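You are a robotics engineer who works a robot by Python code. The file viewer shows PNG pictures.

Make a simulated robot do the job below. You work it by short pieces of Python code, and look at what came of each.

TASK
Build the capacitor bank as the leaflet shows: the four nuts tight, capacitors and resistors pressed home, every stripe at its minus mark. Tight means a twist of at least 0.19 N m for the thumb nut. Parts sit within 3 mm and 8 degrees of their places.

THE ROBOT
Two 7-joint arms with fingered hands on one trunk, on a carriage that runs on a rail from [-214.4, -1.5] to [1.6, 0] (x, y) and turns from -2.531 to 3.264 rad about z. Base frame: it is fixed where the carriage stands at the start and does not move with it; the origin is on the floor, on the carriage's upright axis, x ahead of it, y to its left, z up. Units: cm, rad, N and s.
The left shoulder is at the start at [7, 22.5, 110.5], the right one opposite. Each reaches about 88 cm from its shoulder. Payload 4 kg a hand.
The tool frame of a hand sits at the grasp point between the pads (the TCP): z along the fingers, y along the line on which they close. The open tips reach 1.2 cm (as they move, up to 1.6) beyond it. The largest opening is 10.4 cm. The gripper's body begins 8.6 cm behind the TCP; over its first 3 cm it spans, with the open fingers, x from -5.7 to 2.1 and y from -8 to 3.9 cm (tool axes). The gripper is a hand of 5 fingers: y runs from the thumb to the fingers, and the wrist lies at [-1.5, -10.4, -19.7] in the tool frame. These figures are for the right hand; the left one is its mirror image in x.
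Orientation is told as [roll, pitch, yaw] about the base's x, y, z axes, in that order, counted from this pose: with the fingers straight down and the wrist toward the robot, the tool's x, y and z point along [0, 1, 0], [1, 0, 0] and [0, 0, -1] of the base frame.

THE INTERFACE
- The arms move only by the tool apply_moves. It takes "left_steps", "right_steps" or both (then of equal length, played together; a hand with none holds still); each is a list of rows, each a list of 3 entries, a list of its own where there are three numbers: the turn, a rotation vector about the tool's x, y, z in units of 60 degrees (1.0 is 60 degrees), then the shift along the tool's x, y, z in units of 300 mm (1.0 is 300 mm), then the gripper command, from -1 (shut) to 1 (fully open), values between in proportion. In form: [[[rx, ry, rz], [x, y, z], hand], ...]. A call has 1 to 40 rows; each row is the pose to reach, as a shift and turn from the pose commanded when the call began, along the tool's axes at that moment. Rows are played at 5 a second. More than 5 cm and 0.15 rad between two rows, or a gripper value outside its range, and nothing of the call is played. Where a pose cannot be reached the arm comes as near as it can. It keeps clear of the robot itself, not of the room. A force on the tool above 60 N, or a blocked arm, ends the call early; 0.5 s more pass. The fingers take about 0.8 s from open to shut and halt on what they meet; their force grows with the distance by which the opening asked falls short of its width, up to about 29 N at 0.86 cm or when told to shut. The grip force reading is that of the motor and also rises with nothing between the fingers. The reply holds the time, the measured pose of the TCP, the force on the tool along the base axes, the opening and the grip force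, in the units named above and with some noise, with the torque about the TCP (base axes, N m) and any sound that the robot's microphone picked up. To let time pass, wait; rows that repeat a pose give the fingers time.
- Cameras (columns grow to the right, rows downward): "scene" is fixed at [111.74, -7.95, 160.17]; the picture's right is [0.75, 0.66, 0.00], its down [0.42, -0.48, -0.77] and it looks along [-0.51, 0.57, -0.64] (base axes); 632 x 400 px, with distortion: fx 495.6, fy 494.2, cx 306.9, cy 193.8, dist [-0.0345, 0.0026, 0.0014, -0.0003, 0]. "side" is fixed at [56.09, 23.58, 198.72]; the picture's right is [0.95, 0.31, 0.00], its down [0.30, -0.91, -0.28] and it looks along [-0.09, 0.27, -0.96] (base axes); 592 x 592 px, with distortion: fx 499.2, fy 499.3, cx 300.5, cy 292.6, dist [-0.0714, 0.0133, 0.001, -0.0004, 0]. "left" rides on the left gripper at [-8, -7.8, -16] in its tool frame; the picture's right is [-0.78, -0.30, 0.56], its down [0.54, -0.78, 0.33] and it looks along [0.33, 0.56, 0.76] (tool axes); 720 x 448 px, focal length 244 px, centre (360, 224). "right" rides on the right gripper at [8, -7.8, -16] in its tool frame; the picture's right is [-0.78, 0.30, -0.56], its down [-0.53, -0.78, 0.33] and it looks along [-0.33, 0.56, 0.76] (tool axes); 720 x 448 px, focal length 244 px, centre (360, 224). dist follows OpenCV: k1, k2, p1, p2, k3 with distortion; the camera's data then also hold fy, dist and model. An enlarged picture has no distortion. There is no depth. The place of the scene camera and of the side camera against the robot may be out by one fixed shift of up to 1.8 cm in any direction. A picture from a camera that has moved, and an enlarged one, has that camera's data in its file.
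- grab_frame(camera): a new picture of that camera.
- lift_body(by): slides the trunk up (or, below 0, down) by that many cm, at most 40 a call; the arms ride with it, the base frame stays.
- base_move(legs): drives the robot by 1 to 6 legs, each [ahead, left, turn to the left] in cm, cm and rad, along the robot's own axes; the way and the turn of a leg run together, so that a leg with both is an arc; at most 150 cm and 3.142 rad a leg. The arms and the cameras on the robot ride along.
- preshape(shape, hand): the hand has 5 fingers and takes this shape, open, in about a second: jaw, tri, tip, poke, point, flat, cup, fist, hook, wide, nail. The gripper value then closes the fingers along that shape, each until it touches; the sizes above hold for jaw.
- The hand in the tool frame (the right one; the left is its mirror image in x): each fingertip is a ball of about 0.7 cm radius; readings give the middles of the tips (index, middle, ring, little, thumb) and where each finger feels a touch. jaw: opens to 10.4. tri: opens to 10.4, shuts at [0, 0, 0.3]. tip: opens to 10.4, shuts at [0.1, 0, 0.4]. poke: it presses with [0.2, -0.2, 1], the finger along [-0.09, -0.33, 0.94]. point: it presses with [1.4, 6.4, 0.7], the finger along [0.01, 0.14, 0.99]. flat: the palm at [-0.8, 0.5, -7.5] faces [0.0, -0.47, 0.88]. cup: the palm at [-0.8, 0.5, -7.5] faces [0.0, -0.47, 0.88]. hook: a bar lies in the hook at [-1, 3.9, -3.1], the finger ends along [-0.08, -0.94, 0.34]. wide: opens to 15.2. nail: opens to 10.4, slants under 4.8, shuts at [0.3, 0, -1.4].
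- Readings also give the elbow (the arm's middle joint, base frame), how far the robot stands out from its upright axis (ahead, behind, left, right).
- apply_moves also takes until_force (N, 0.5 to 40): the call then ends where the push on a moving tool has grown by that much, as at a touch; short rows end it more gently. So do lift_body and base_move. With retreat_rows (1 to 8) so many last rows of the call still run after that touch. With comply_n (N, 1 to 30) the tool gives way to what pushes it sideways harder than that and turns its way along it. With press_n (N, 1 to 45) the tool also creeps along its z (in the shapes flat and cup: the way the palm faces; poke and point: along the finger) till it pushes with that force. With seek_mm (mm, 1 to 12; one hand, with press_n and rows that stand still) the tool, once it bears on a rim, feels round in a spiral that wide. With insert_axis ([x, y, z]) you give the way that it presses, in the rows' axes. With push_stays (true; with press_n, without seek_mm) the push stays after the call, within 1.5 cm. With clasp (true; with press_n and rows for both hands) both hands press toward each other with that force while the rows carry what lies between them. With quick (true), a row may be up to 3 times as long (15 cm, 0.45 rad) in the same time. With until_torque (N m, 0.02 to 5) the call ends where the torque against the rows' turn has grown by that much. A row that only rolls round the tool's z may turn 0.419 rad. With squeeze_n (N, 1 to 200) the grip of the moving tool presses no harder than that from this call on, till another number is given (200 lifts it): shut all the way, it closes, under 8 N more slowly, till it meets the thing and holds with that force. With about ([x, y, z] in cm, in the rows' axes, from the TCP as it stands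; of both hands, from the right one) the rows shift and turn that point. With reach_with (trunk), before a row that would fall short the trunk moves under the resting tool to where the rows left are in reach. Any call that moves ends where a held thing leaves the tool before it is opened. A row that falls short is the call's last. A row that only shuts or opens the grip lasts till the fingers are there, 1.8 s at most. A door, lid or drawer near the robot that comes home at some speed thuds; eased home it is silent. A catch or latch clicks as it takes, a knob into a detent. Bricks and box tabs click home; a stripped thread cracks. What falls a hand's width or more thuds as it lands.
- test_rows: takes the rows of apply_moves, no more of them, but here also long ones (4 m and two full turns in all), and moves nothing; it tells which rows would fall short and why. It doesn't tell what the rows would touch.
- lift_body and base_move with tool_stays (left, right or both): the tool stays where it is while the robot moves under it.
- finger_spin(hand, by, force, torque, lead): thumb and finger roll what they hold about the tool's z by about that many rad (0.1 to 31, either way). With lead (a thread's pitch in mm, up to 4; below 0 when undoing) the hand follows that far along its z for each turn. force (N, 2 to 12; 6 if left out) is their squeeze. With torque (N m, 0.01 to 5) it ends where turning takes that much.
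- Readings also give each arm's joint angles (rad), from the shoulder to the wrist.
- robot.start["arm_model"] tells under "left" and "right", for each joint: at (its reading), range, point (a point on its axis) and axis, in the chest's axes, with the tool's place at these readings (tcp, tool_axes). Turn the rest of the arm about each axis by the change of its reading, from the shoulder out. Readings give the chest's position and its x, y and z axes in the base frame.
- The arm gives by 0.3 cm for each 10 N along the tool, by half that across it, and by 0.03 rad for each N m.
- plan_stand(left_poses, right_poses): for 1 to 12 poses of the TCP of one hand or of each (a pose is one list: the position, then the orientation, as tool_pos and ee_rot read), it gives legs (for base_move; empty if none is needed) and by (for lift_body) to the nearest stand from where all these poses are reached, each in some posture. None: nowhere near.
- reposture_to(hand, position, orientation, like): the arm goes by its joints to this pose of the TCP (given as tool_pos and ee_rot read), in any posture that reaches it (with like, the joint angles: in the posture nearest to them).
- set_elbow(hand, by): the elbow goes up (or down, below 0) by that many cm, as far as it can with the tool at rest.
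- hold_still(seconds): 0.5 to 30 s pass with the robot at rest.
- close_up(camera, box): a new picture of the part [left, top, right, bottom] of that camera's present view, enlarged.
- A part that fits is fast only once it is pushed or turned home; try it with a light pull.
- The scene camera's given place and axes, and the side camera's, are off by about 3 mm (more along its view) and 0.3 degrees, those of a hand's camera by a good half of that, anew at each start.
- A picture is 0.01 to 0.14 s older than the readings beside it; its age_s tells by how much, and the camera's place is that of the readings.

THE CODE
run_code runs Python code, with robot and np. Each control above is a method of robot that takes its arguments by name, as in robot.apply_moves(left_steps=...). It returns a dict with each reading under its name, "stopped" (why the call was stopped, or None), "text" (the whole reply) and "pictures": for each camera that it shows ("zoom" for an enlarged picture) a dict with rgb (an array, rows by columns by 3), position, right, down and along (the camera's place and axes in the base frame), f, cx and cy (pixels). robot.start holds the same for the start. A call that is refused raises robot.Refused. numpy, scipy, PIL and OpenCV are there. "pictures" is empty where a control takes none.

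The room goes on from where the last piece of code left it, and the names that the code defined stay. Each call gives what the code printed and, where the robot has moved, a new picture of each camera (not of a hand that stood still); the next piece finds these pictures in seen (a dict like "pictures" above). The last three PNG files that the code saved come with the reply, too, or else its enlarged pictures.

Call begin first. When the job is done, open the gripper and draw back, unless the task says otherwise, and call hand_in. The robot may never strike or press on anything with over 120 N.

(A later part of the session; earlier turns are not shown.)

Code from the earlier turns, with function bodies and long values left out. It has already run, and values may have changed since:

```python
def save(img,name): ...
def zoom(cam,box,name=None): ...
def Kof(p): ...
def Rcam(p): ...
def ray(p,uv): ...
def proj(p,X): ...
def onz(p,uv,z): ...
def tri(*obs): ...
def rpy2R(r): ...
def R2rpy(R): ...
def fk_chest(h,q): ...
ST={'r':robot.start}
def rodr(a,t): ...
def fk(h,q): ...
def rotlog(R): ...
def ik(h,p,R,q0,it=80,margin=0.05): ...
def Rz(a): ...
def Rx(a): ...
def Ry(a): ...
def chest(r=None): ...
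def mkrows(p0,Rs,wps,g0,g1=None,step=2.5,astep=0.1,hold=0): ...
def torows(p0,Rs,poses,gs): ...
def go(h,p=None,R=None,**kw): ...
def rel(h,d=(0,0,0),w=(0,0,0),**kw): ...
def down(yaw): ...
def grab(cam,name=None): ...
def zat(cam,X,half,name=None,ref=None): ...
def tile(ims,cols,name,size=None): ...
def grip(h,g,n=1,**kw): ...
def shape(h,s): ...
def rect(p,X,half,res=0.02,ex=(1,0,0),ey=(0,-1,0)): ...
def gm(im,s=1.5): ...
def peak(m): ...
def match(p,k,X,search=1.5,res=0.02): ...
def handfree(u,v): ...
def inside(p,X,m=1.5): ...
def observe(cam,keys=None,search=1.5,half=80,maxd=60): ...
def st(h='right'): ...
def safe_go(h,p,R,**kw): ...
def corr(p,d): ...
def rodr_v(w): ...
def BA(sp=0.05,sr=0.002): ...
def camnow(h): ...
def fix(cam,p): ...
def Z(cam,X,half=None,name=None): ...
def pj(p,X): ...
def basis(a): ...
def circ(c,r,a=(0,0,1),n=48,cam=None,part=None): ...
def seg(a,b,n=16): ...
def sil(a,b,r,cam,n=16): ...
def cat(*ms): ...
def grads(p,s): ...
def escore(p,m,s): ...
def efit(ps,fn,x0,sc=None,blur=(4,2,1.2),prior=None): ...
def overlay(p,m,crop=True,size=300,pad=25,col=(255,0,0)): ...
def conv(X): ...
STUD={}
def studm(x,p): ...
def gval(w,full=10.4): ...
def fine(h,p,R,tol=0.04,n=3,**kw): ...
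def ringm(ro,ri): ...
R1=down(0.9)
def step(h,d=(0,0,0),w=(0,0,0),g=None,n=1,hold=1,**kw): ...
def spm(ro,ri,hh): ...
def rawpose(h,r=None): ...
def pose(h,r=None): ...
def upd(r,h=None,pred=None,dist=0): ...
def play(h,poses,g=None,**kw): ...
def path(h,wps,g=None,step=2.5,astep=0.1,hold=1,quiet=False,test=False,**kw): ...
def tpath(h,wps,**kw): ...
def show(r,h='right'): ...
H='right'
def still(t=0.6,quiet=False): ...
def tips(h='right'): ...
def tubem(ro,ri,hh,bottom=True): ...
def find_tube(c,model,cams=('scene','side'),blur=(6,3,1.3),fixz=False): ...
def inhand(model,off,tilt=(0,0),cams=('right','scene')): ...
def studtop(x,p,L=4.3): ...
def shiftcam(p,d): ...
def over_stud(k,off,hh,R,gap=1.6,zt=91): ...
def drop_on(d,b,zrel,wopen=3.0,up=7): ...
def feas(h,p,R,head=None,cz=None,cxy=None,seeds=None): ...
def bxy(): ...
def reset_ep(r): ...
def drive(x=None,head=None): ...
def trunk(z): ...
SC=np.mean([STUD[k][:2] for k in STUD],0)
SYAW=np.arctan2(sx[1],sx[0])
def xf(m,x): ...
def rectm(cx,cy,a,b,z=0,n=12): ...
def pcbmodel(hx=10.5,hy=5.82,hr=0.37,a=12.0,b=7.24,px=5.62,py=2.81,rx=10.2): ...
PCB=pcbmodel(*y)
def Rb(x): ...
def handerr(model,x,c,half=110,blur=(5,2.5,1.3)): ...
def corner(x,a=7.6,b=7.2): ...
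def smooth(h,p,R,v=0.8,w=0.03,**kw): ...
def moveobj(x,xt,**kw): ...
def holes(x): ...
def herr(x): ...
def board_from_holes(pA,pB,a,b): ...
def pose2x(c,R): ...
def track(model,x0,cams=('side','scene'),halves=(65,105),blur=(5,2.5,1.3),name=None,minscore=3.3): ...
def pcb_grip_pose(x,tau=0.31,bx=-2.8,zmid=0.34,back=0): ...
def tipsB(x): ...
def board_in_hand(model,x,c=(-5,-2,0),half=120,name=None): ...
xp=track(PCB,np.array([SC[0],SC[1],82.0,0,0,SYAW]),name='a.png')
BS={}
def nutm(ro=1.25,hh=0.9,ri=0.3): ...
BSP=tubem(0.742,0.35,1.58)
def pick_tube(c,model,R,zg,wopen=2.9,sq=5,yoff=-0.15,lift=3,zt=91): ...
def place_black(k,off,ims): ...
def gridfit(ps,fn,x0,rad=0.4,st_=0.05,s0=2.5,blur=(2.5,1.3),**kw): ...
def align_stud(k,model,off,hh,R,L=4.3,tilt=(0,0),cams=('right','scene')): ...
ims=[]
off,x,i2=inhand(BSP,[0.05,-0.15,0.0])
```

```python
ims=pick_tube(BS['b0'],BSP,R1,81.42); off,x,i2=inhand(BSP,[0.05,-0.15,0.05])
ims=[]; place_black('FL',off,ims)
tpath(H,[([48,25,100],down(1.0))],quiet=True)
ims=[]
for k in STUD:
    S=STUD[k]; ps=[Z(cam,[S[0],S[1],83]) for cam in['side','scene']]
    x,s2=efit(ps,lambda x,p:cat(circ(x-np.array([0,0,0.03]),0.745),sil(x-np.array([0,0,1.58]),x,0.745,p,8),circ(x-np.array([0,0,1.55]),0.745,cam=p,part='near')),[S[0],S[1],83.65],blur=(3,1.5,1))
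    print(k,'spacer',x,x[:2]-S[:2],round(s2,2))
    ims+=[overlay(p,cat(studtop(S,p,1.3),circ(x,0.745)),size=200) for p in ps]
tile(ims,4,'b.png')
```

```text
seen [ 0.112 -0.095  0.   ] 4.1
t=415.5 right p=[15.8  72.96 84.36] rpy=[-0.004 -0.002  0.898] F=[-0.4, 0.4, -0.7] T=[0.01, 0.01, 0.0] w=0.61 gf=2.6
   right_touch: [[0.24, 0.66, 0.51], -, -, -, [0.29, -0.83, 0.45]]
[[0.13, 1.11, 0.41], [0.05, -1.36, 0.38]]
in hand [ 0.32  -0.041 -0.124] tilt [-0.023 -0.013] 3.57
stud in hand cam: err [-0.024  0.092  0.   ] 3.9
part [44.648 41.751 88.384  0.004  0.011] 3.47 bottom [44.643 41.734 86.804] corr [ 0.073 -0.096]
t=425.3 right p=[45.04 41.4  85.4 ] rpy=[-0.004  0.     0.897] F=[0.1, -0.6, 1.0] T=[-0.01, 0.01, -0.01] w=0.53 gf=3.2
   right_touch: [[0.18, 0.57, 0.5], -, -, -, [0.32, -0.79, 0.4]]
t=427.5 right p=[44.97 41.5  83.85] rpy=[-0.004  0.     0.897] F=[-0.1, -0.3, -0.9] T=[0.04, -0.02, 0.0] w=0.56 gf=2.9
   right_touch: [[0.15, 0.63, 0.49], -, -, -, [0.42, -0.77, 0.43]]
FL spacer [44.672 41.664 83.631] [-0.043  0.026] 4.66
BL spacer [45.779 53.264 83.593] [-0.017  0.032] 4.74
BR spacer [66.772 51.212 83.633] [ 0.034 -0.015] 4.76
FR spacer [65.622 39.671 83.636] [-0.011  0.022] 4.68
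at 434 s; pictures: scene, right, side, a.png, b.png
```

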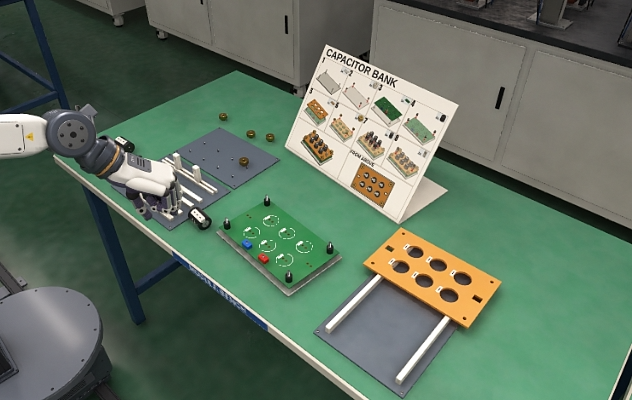

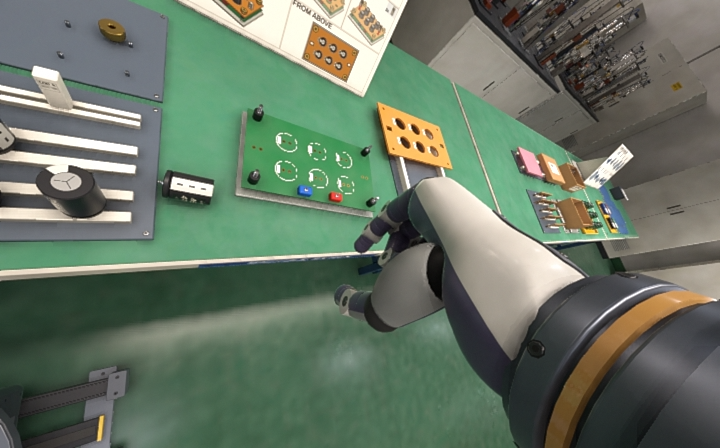

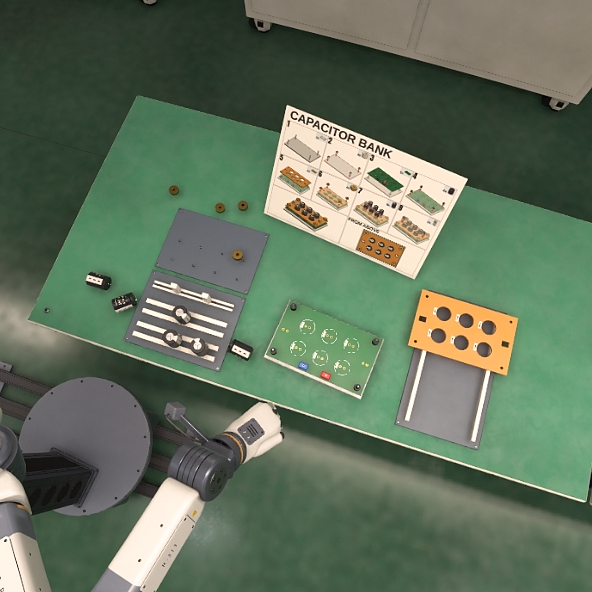

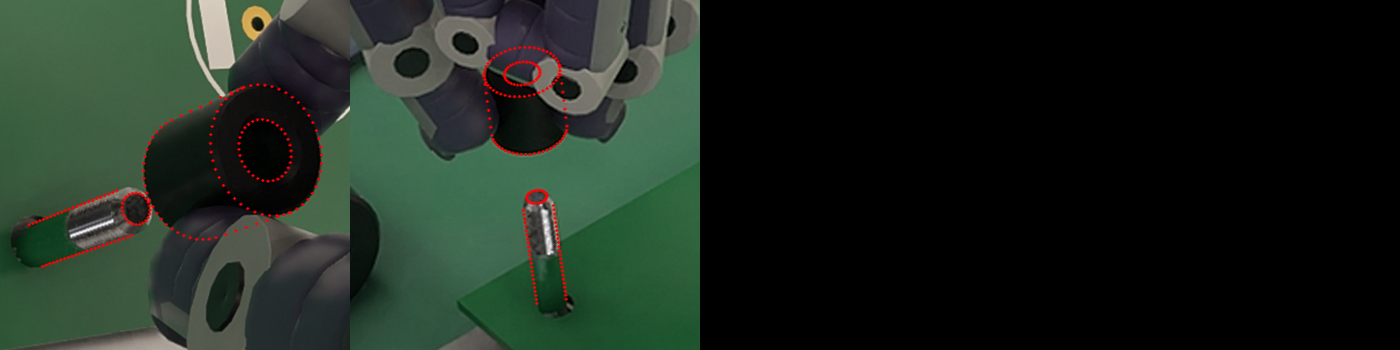

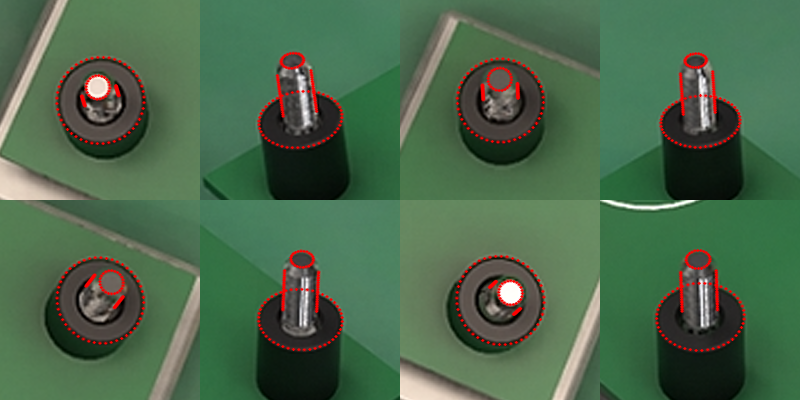

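```python
xp=track(PCB,xp,blur=(2,1.2))
def ormodel(hx=10.515,hy=5.816,hr=0.36,a=12.0,b=7.22,px=5.607,py=2.806,R=1.82,rx=10.21,sa=0.8,sb=0.65,mx=2.25):
    ms=[circ([i*hx,j*hy,0],hr,n=16) for i in(-1,1) for j in(-1,1)]+[rectm(0,0,a,b,0,20)]
    for i in(-1,0,1):
        for j in(-1,1): ms+=[circ([i*px,j*py,0],R,n=24),rectm(i*px-mx,j*py,0.36,0.9,0,4)]
    ms+=[rectm(i*rx,0,sa,sb,0,4) for i in(-1,1)]
    return cat(*ms)
OR=ormodel(); xo=np.array([86.29,60.18,82.65,0,0,0.0075])
ps=[Z('side',xo[:3],62),Z('scene',xo[:3],100)]
xo,s=efit(ps,lambda x,p:xf(OR,x),xo,sc=[.05,.05,.05,.004,.004,.004],blur=(2,1.2)); print(xo,s)
y,s=efit(ps,lambda y,p:xf(ormodel(hr=y[0],a=y[1],b=y[2],R=y[3],sa=y[4],sb=y[5],mx=y[6],rx=y[7]),xo),[0.36,12,7.22,1.82,0.8,0.65,2.25,10.21],blur=(2.5,1.5,1)); print(y,s)
OR=ormodel(hr=y[0],a=y[1],b=y[2],R=y[3],sa=y[4],sb=y[5],mx=y[6],rx=y[7]); ORP=y
xo,s=efit(ps,lambda x,p:xf(OR,x),xo,sc=[.05,.05,.05,.004,.004,.004],blur=(1.2,)); print(xo,s)
tile([overlay(p,xf(OR,xo),size=600) for p in ps],2,'a.png')
q=Z('side',[86.4,44,82],62); save(rect(q,[86.4,44,82.15],13,0.04),'b.png')
drive(1.6); trunk(104)
r=shape(H,'poke'); print(tips().tolist())
```

```text
board [55.747 46.491 82.068 -0.004  0.001 -0.094] 4.42
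[86.276 60.172 82.63  -0.002  0.001  0.007] 6.101242601358373
[ 0.35  12.027  7.221  1.824  0.869  0.66   2.204 10.215] 6.108866108599481
[86.267 60.176 82.618 -0.001  0.001  0.007] 6.262947507711649
base [1.55  0.01  1.491] None
chest [  1.59   0.   104.29] None
[[0.11, 0.62, 0.49], [-0.89, -0.33, -4.24], [-2.53, -0.65, -5.36], [-3.79, -0.97, -5.72], [0.87, 0.05, -3.88]]
at 440 s; pictures: scene, right, left, side, a.png, b.png
```

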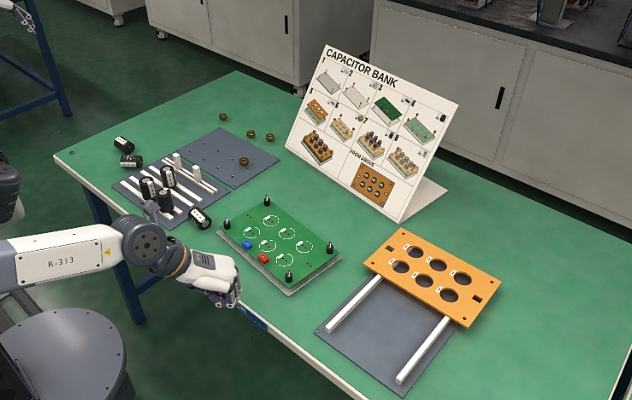

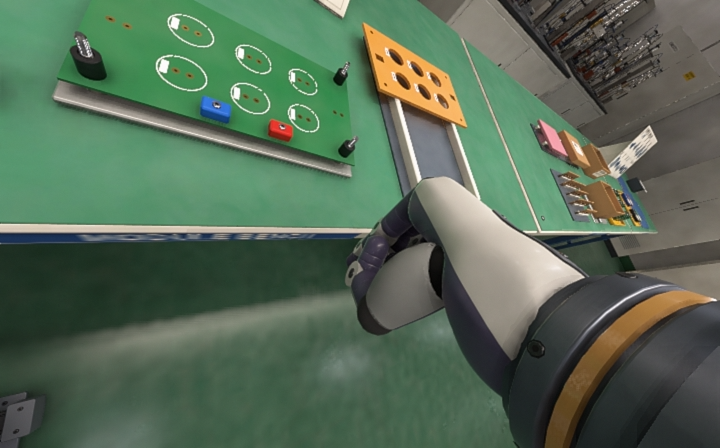

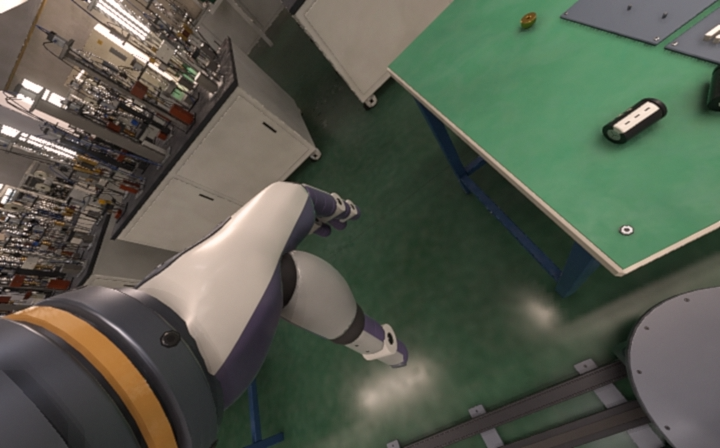

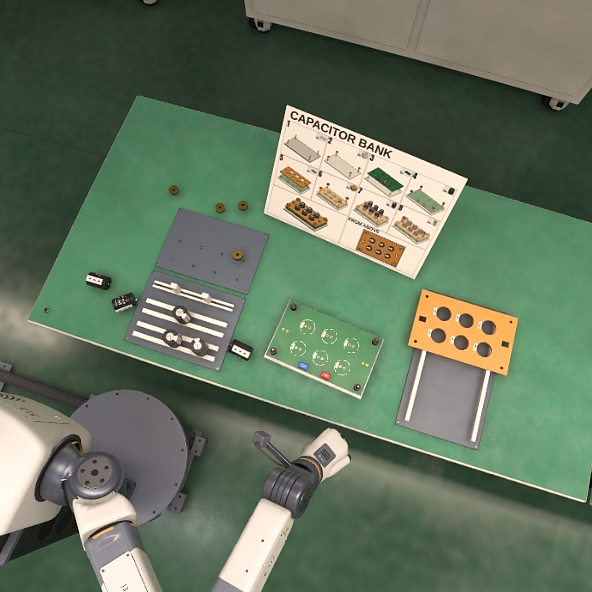

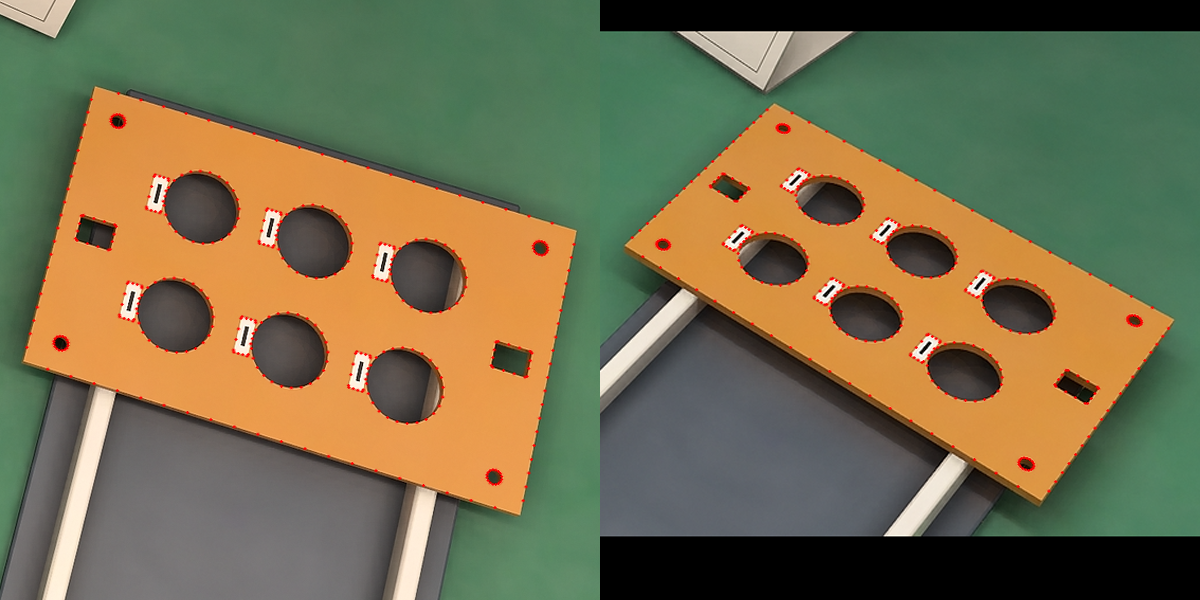

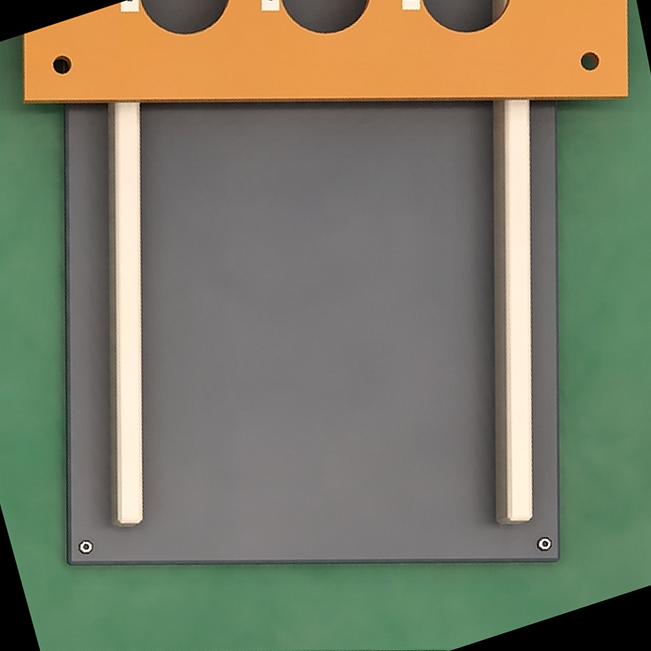

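```python
Rk=rpy2R([0,-0.35,0.7]); tipc=np.array([0.11,0.62,0.49])
hc=xo[:3]+Rb(xo)@[0,-2.806,0]
p,R=pose(H)
tpath(H,[([p[0],p[1],96],R),([80,45,94],Rk),(hc+[0,0,3.5]-Rk@tipc,Rk)]); st()
e,s,im=handerr(OR,xo,hc+[-5,0,0]); print(e,s); save(im,'a.png'); Z('scene',hc,None,'b.png')
p,R=pose(H); print((p+tips()@R.T).round(2))
```

```text
t=444.8 right p=[85.76 56.69 86.33] rpy=[-0.002 -0.35   0.703] F=[-0.4, -0.6, 0.1] T=[0.0, -0.01, 0.02] w=0.0 gf=0.0
   q [1.101, 1.045, -0.599, 0.684, 0.661, -0.771, 0.384] elbow [54.38, 19.54, 97.48] chest [1.58, -0.02, 104.29]
[-0.032  0.036  0.025  0.   ] 2.355466187666868
[[85.83 57.03 86.14]
 [84.79 54.74 90.62]
 [85.45 53.2  91.3 ]
 [85.89 51.97 91.83]
 [84.12 56.12 90.08]]
at 445 s; pictures: scene, right, side, a.png, b.png
```

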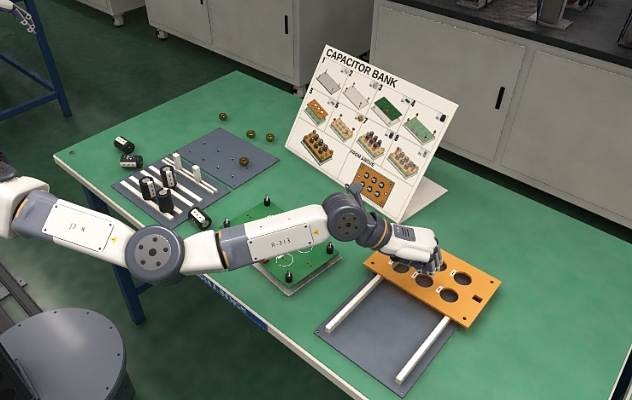

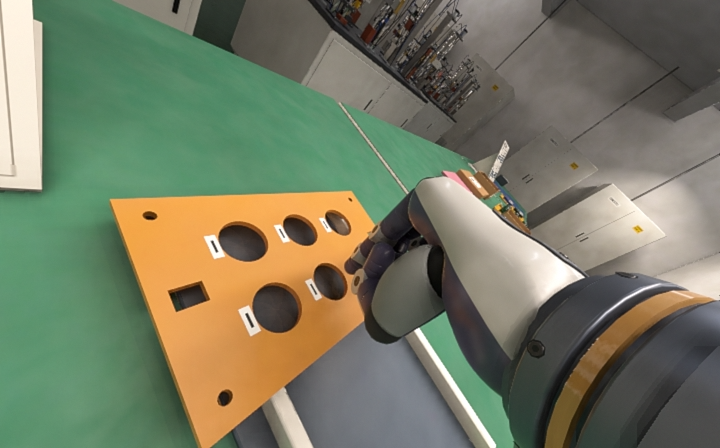

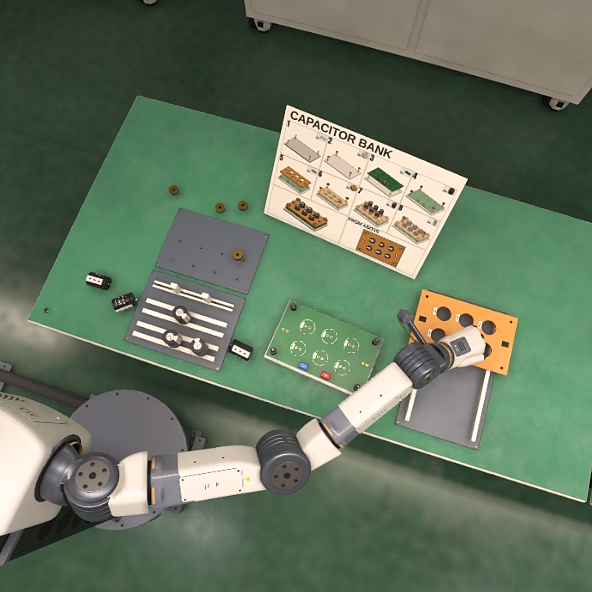

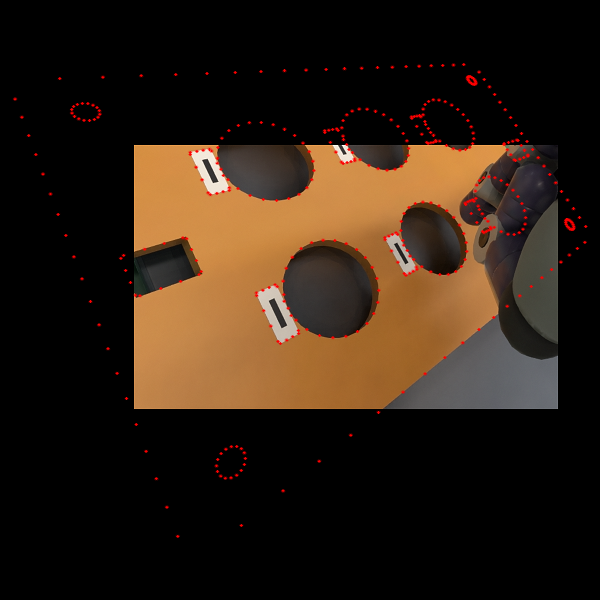

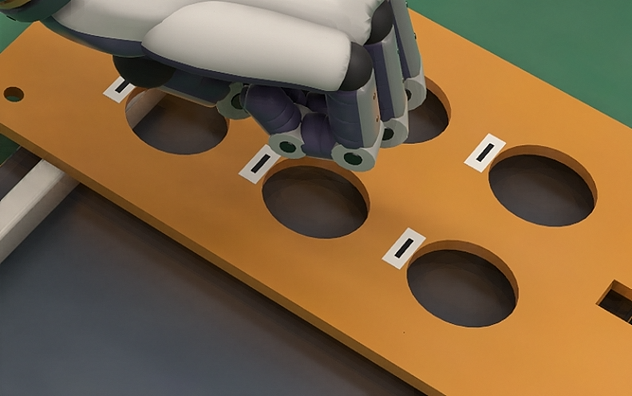

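```python
step(H,[0.4,0.0,-2.0],n=3)
r=step(H,[0,0,-2.05],n=8,until_force=2.5); show(r); assert not r['stopped']
r=step(H,[-0.7,-7.5,0],n=16,until_force=6); show(r); assert not r['stopped']
xo=track(OR,xo+[-0.5,-6.8,0,0,0,-0.04],blur=(14,8,4,2,1.3),name='a.png')
```

```text
t=447.7 right p=[86.04 56.77 82.22] rpy=[-0.003 -0.35   0.703] F=[-0.2, -0.3, 0.0] T=[0.01, -0.02, -0.02] w=0.0 gf=0.1
t=451.3 right p=[85.41 49.38 82.28] rpy=[-0.003 -0.352  0.701] F=[-0.5, 0.2, -0.6] T=[0.0, -0.01, 0.01] w=0.0 gf=0.1
   right_touch: [[-0.16, -0.4, -0.32], -, -, -, -]
board [85.6   53.573 82.624 -0.001  0.002 -0.008] 5.0
at 451 s; pictures: scene, right, side, a.png
```

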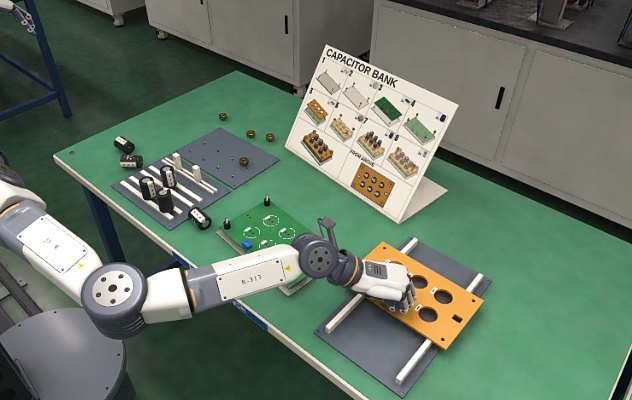

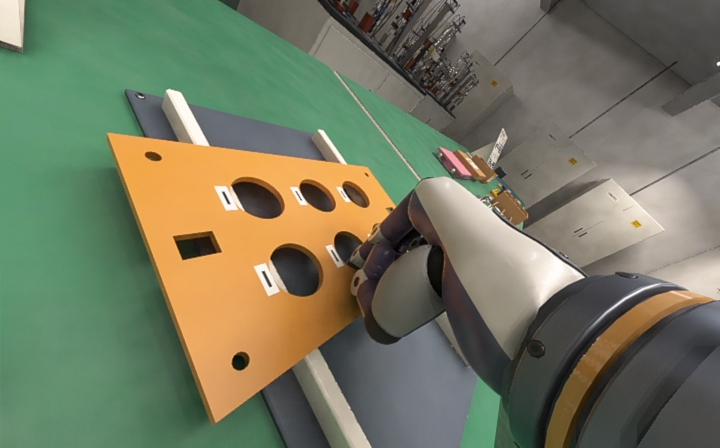

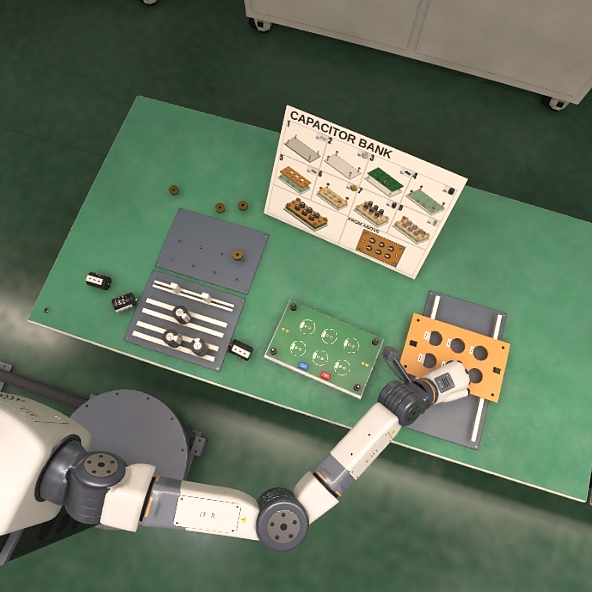

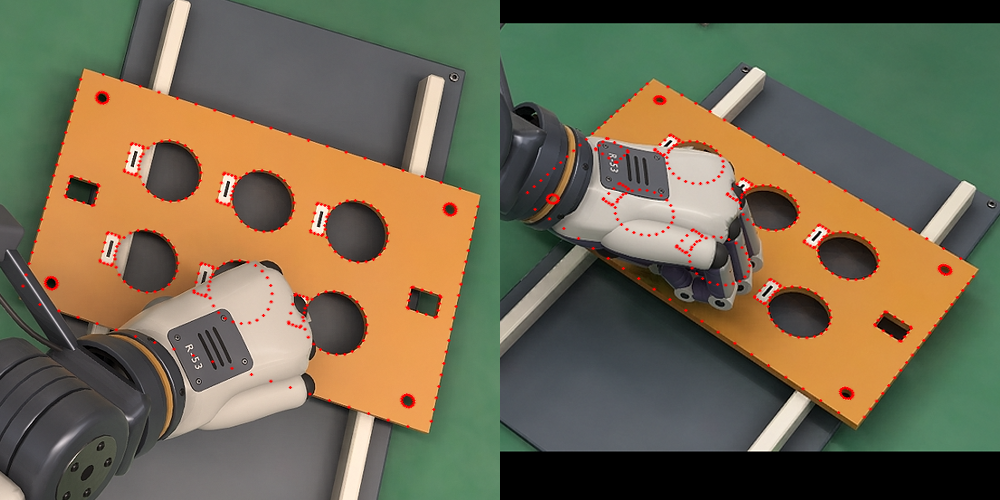

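```python
r=step(H,[-1.3,-12.6,0],n=26,until_force=6); show(r); assert not r['stopped']
step(H,[0,0.5,0.3],n=2); step(H,[0,0,7],n=5)
tpath(H,[([72,25,96],down(1.2))],quiet=True)
xo=track(OR,xo+[-1.3,-12.6,0,0,0,-0.03],blur=(14,8,4,2,1.3),name='a.png')
shape(H,'tri')
for w in [9.0,8.2,7.4]:
    r=grip(H,gval(w),n=2); print(r['right_gripper_width'],tips()[[0,1,4]].tolist())
    if w==8.2: Z('scene',pose(H)[0]+[0,0,3],70,'b.png')
```

```text
t=456.9 right p=[84.16 36.8  82.33] rpy=[-0.003 -0.352  0.703] F=[0.8, 0.3, 0.6] T=[-0.02, 0.01, -0.01] w=0.0 gf=0.1
   right_touch: [[-0.09, -0.39, -0.38], -, -, -, -]
board [84.511 41.006 82.625 -0.002  0.002 -0.019] 6.49
9.1 [[0.8, 5.27, 0.37], [-0.92, 5.19, 0.33], [-0.07, -5.3, 0.28]]
8.34 [[0.88, 4.81, 0.39], [-0.85, 4.73, 0.44], [0.02, -4.7, 0.27]]
7.69 [[0.86, 4.39, 0.41], [-0.93, 4.41, 0.39], [-0.03, -4.43, 0.46]]
at 466 s; pictures: scene, right, side, a.png, b.png
```

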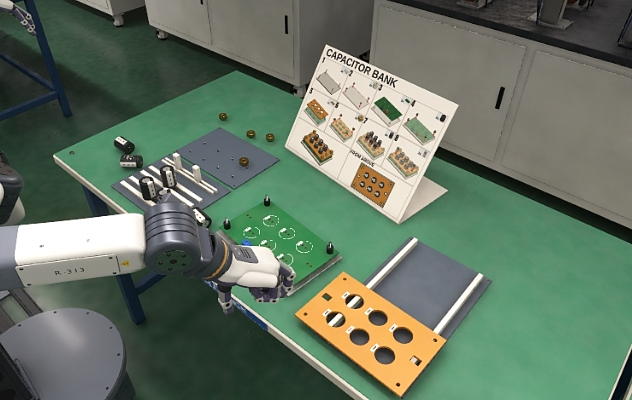

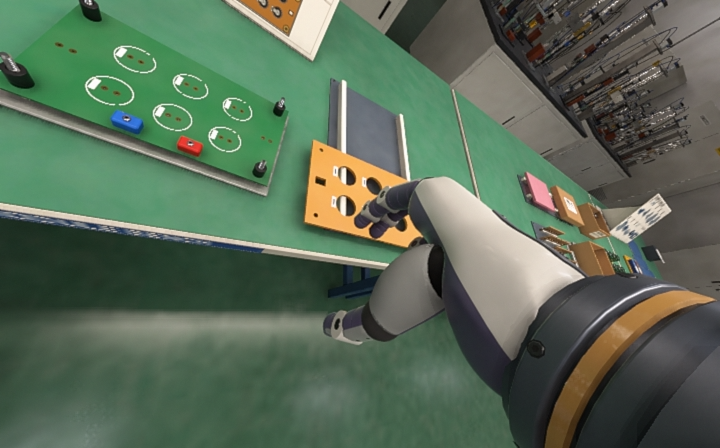

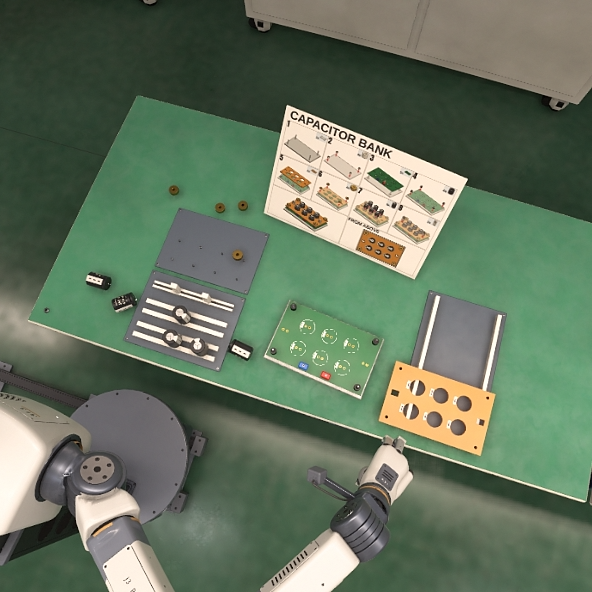

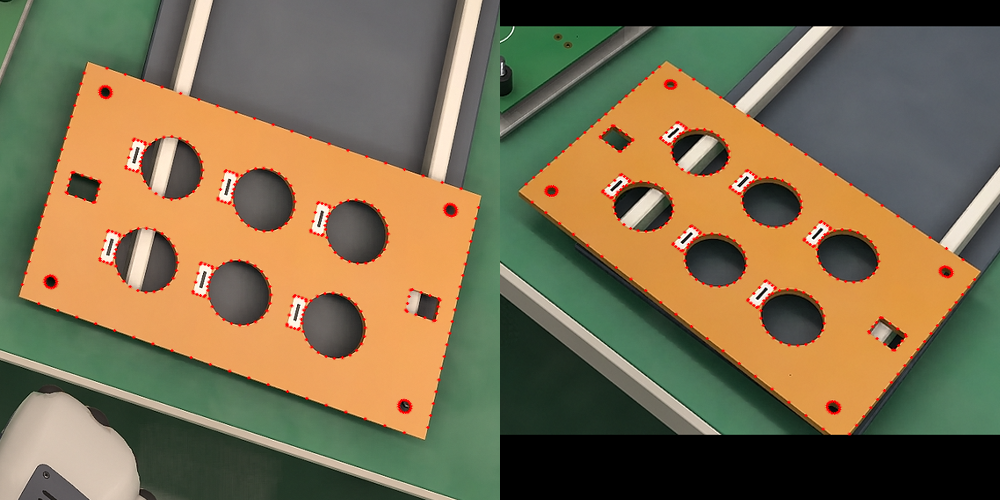

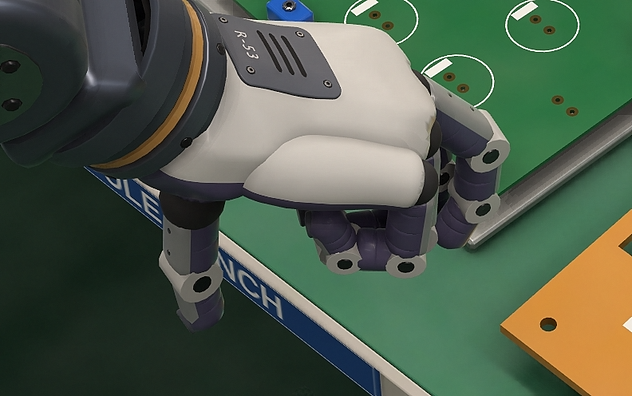

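```python
def or_grip(x):
    R=Rb(x)@Ry(-0.2)@down(np.pi/2); m=x[:3]+Rb(x)@[0,3.1,-0.6]
    return m-R@[0,0,0.37],R
pg,Rg=or_grip(xo); print(pg)
for hd in [1.5,1.6,1.7]: print(hd,feas('right',pg,Rg,hd,103),feas('right',pg+[0,0,5],Rg,hd,103))
drive(head=1.62)
tpath(H,[([76,35,94],Rg),(pg+[0,0,6],Rg),(pg+[0,0,2.6],Rg)],g=gval(9.5)); st()
e,s,im=handerr(OR,xo,xo[:3]+[-4,0,0],half=130); print(e,s); save(im,'a.png')
print(tipsB(xo)); Z('scene',pg,70,'b.png');
```

```text
[84.495 44.106 82.382]
1.5 (0.59, array([ 1.15,  1.31, -0.88,  0.63,  1.64, -1.08, -0.93]), array([ 58.,  13., 100.])) (0.58, array([ 1.29,  1.29, -0.82,  0.61,  1.48, -1.2 , -0.91]), array([ 57.,  14., 101.]))
1.6 (0.63, array([ 1.06,  1.49, -0.99,  0.67,  1.87, -1.02, -0.96]), array([ 57.,  13., 102.])) (0.62, array([ 1.17,  1.47, -0.84,  0.66,  1.64, -1.17, -0.92]), array([ 57.,  14., 102.]))
1.7 (0.64, array([ 1.08,  1.65, -1.24,  0.68,  2.13, -0.96, -1.04]), array([ 57.,  14., 104.])) (0.63, array([ 1.08,  1.64, -0.99,  0.66,  1.9 , -1.1 , -0.97]), array([ 57.,  14., 104.]))
base [1.57  0.02  1.619] None
t=469.7 right p=[84.5  44.15 85.01] rpy=[-0.2   -0.003  1.549] F=[-0.3, -0.1, -0.1] T=[0.03, -0.01, 0.02] w=9.45 gf=0.0
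   q [0.822, 1.518, -0.698, 0.684, 1.822, -1.051, -0.942] elbow [57.59, 12.96, 103.27] chest [1.53, 0.01, 104.17]
[-0.003 -0.013 -0.024  0.001] 3.1915134136724044
[[-0.84, 8.59, 1.88], [0.91, 8.65, 2.2], [-0.01, -2.41, 2.05]]
at 470 s; pictures: scene, right, left, side, a.png, b.png
```

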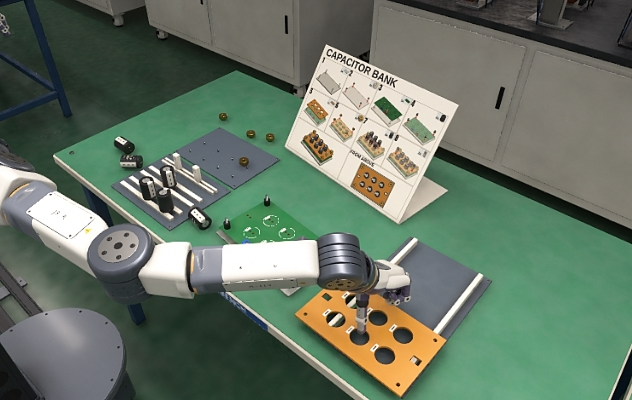

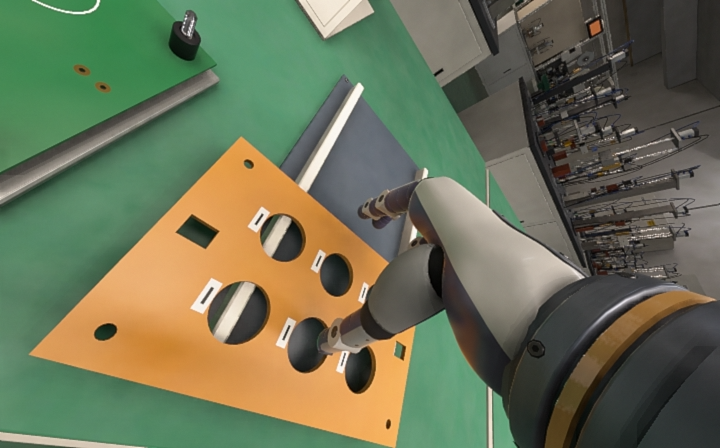

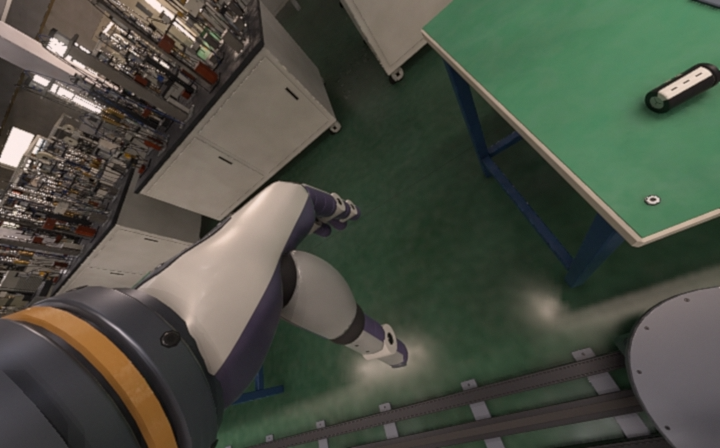

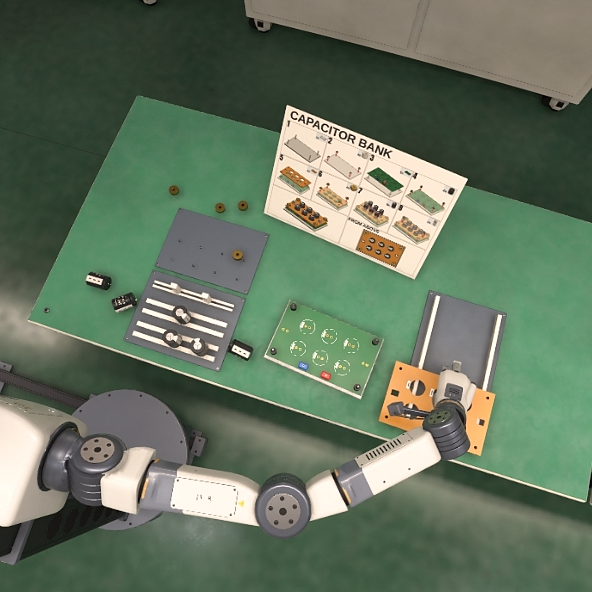

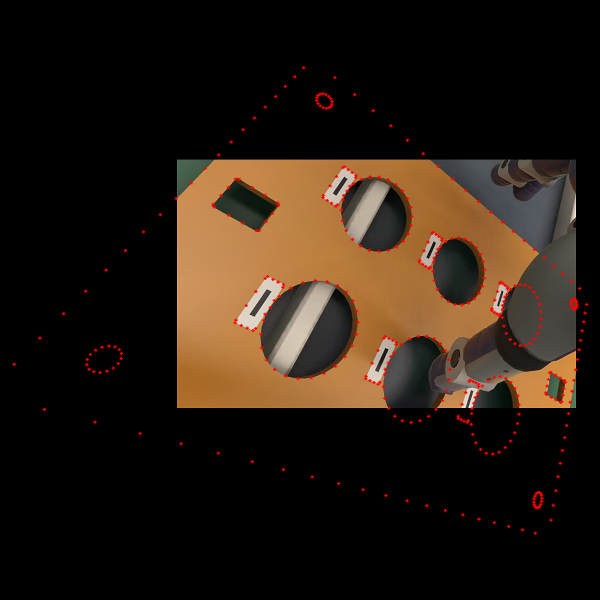

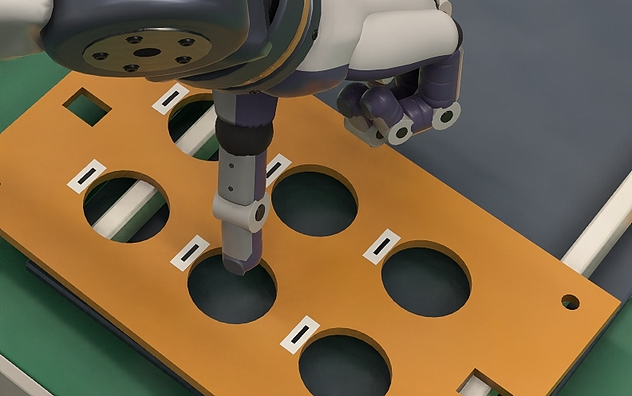

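```python
r=step(H,[0,0,-2.65],n=10,until_force=2.5); assert not r['stopped']
grip(H,-1,squeeze_n=12); still(); xo=track(OR,xo); y,s=board_in_hand(OR,xo); print(s,tipsB(y))
r=step(H,[0,0,1.0],n=6); still(); xo=track(OR,xo+[0,0,0.9,0,0,0],name='a.png',blur=(8,4,2,1.3)); y,s=board_in_hand(OR,xo); print(s,tipsB(y))
```

```text
t=474.1 right p=[84.41 44.14 82.47] rpy=[-0.198 -0.001  1.549] F=[0.15, 0.22, 0.29] T=[-0.1, 0.04, -0.02] w=7.85 gf=12.1
   right_touch: [[0.71, 3.88, -0.06], [-0.91, 3.92, 0.24], -, -, [-0.02, -4.23, -0.01]]
board [84.517 40.947 82.632 -0.     0.    -0.016] 4.77
2.139713633803398 [[-0.81, 7.52, -0.78], [0.89, 7.58, -0.4], [-0.04, -1.44, -0.52]]
t=476.4 right p=[84.56 44.15 83.33] rpy=[-0.198 -0.005  1.549] F=[0.72, 0.24, -1.4] T=[0.04, 0.01, -0.02] w=7.86 gf=11.8
   right_touch: [[0.82, 3.91, -0.08], [-0.89, 3.94, 0.17], -, -, [0.08, -4.23, -0.05]]
board [84.507 40.895 83.518  0.019 -0.008 -0.021] 4.72
2.1563664985808044 [[-0.81, 7.53, -0.83], [0.89, 7.6, -0.46], [-0.09, -1.66, -0.6]]
at 476 s; pictures: scene, right, side, a.png
```

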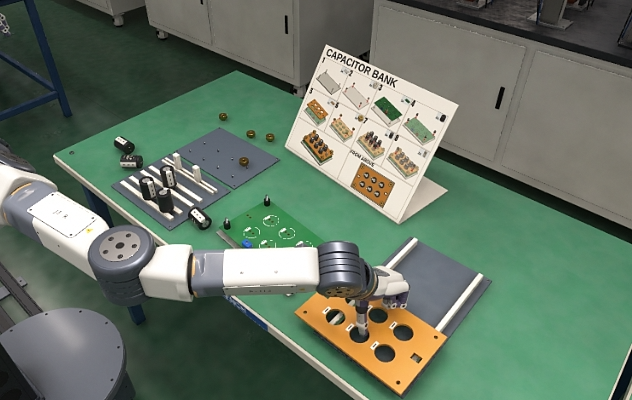

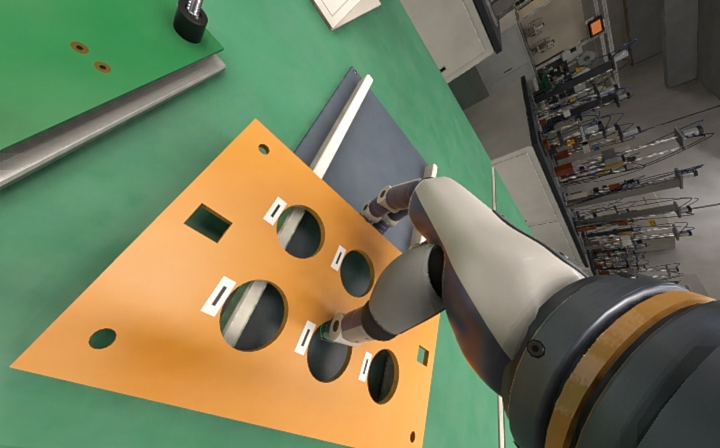

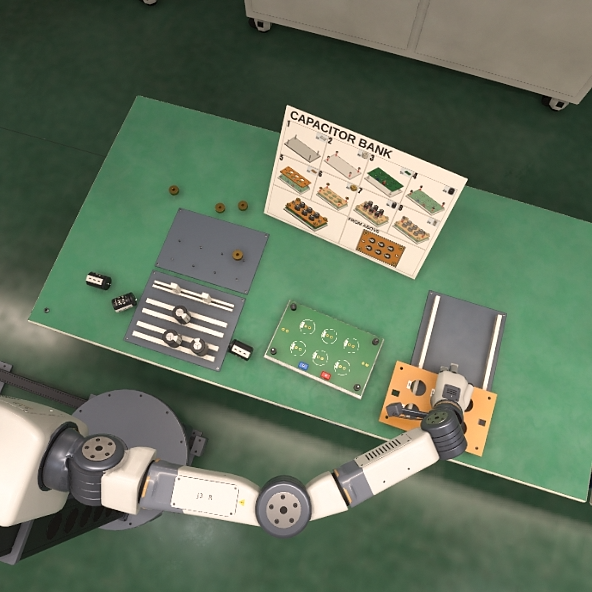

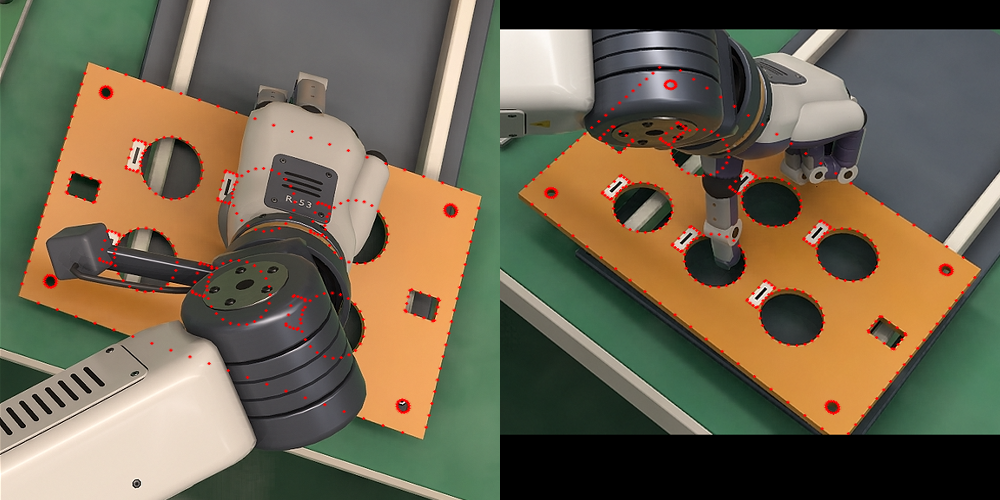

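```python
xt=np.array([83.5,41.5,88.0,0,0,-0.03]); moveobj(xo,xt,v=0.8); xo=track(OR,xt,blur=(8,4,2,1.3))
xt=np.array([SC[0],SC[1],88.0,0,0,SYAW])
p,R=pose(H); D=Rb(xt)@Rb(xo).T; assert path(H,[(xt[:3]+D@(p-xo[:3]),D@R)],test=True,quiet=True)
moveobj(xo,xt,v=1.3); show(ST['r']); st()
xo=track(OR,xt,blur=(8,4,2,1.3),name='a.png'); herr(xo); y,s=board_in_hand(OR,xo); print(s,tipsB(y))
```

```text
board [83.567 41.565 88.112 -0.002 -0.017 -0.02 ] 4.51
t=485.8 right p=[56.11 49.57 87.72] rpy=[-0.177  0.022  1.475] F=[5.6, 0.9, -0.8] T=[-0.01, 0.0, 0.3] w=7.11 gf=12.1
   right_touch: [[0.9, 4.16, -1.03], [-0.96, 4.41, -1.07], -, -, [-0.14, -4.01, -0.03]]
   q [0.597, 1.758, -0.623, 1.831, 1.339, -0.972, 0.358] elbow [57.34, 8.15, 109.25] chest [1.79, 0.09, 104.08]
board [56.493 46.795 88.158  0.115 -0.203  0.034] 4.66
hole err [[1.75, -0.85], [1.41, 1.6], [-0.22, 1.58], [0.15, -0.89]] z [85.38 89.69 90.93 86.62]
2.1149611265324375 [[-0.69, 7.01, -1.7], [0.99, 6.32, -1.65], [-0.57, -1.54, -0.38]]
at 486 s; pictures: scene, right, side, a.png
```

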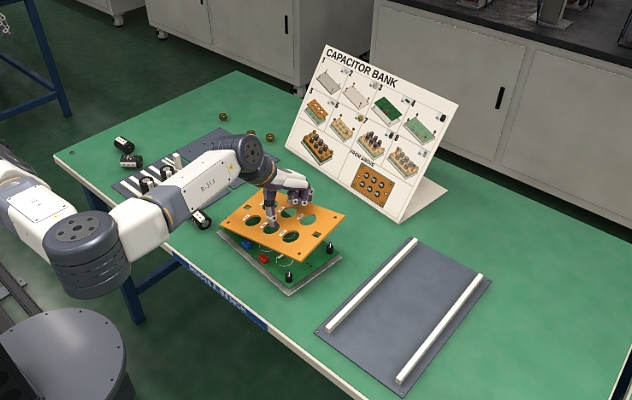

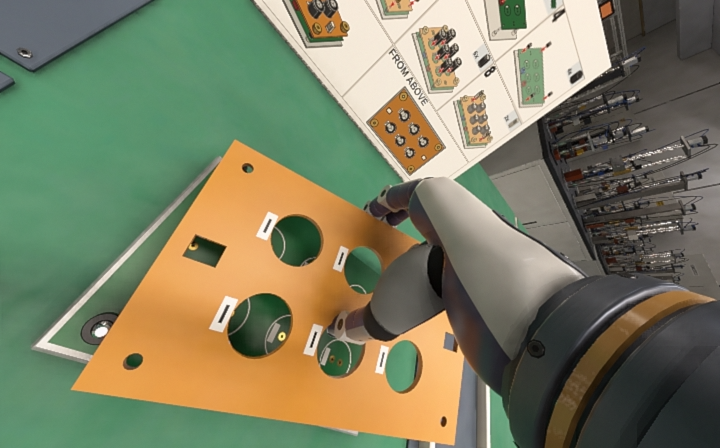

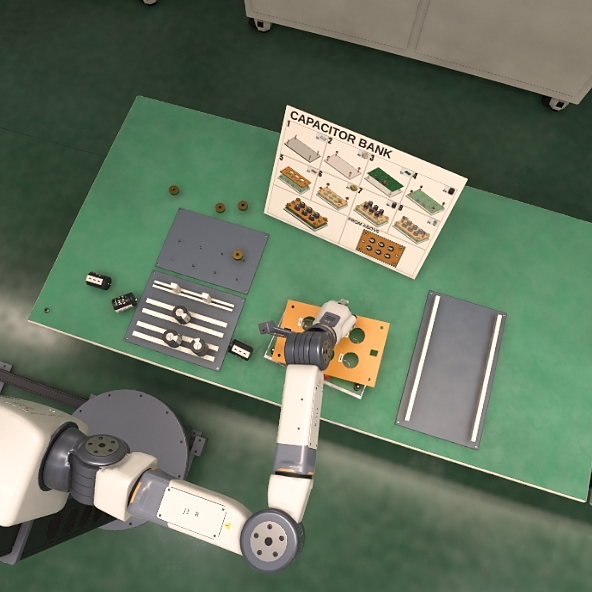

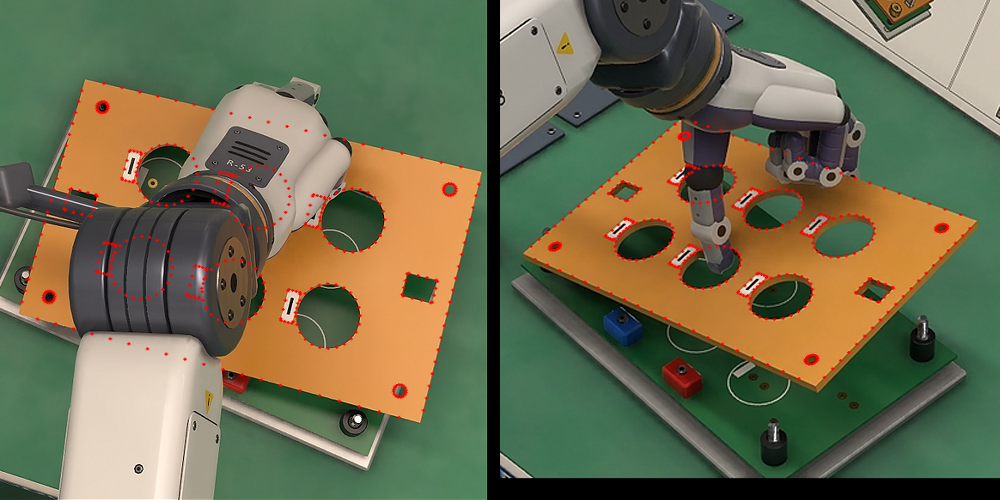

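```python
r=step(H,[0.7,0,0.4],n=4); show(r)
xo=track(OR,xo+[0.4,0,0.3,0,0,-0.03],blur=(10,5,2.5,1.3)); y,s=board_in_hand(OR,xo); print(s,tipsB(y))
xt=np.array([56.4,46.5,87.2,0,0,xo[5]]); moveobj(xo,xt,v=0.6,w=0.04); show(ST['r'])
xo=track(OR,xt,blur=(10,5,2.5,1.3),name='a.png'); herr(xo); y,s=board_in_hand(OR,xo); print(s,tipsB(y))
```

```text
t=487.2 right p=[56.75 49.69 88.01] rpy=[-0.177  0.023  1.477] F=[2.0, -0.7, -1.9] T=[0.01, -0.02, 0.29] w=7.0 gf=12.0
   right_touch: [[0.91, 4.1, -0.99], [-0.88, 4.28, -1.08], -, -, [0.31, -3.98, 0.15]]
board [56.633 46.668 88.422  0.112 -0.221 -0.006] 4.59
2.0307064774960346 [[-0.67, 6.92, -1.7], [1.0, 6.29, -1.7], [-0.57, -1.57, -0.43]]
t=489.7 right p=[56.35 49.49 86.6 ] rpy=[0.035 0.143 1.494] F=[5.1, 1.4, -2.0] T=[0.03, -0.05, 0.27] w=7.0 gf=11.7
   right_touch: [[0.9, 4.2, -0.99], [-0.9, 4.28, -1.37], -, -, [0.01, -3.98, 0.05]]
board [56.707 46.588 87.314  0.019 -0.157  0.016] 4.71
hole err [[1.71, -1.02], [1.56, 1.28], [0.25, 1.33], [0.43, -0.99]] z [85.57 88.87 89.05 85.76]
2.1925803220946705 [[-0.88, 6.93, -1.54], [0.67, 6.19, -1.95], [-0.58, -1.63, -0.35]]
at 490 s; pictures: scene, right, side, a.png
```

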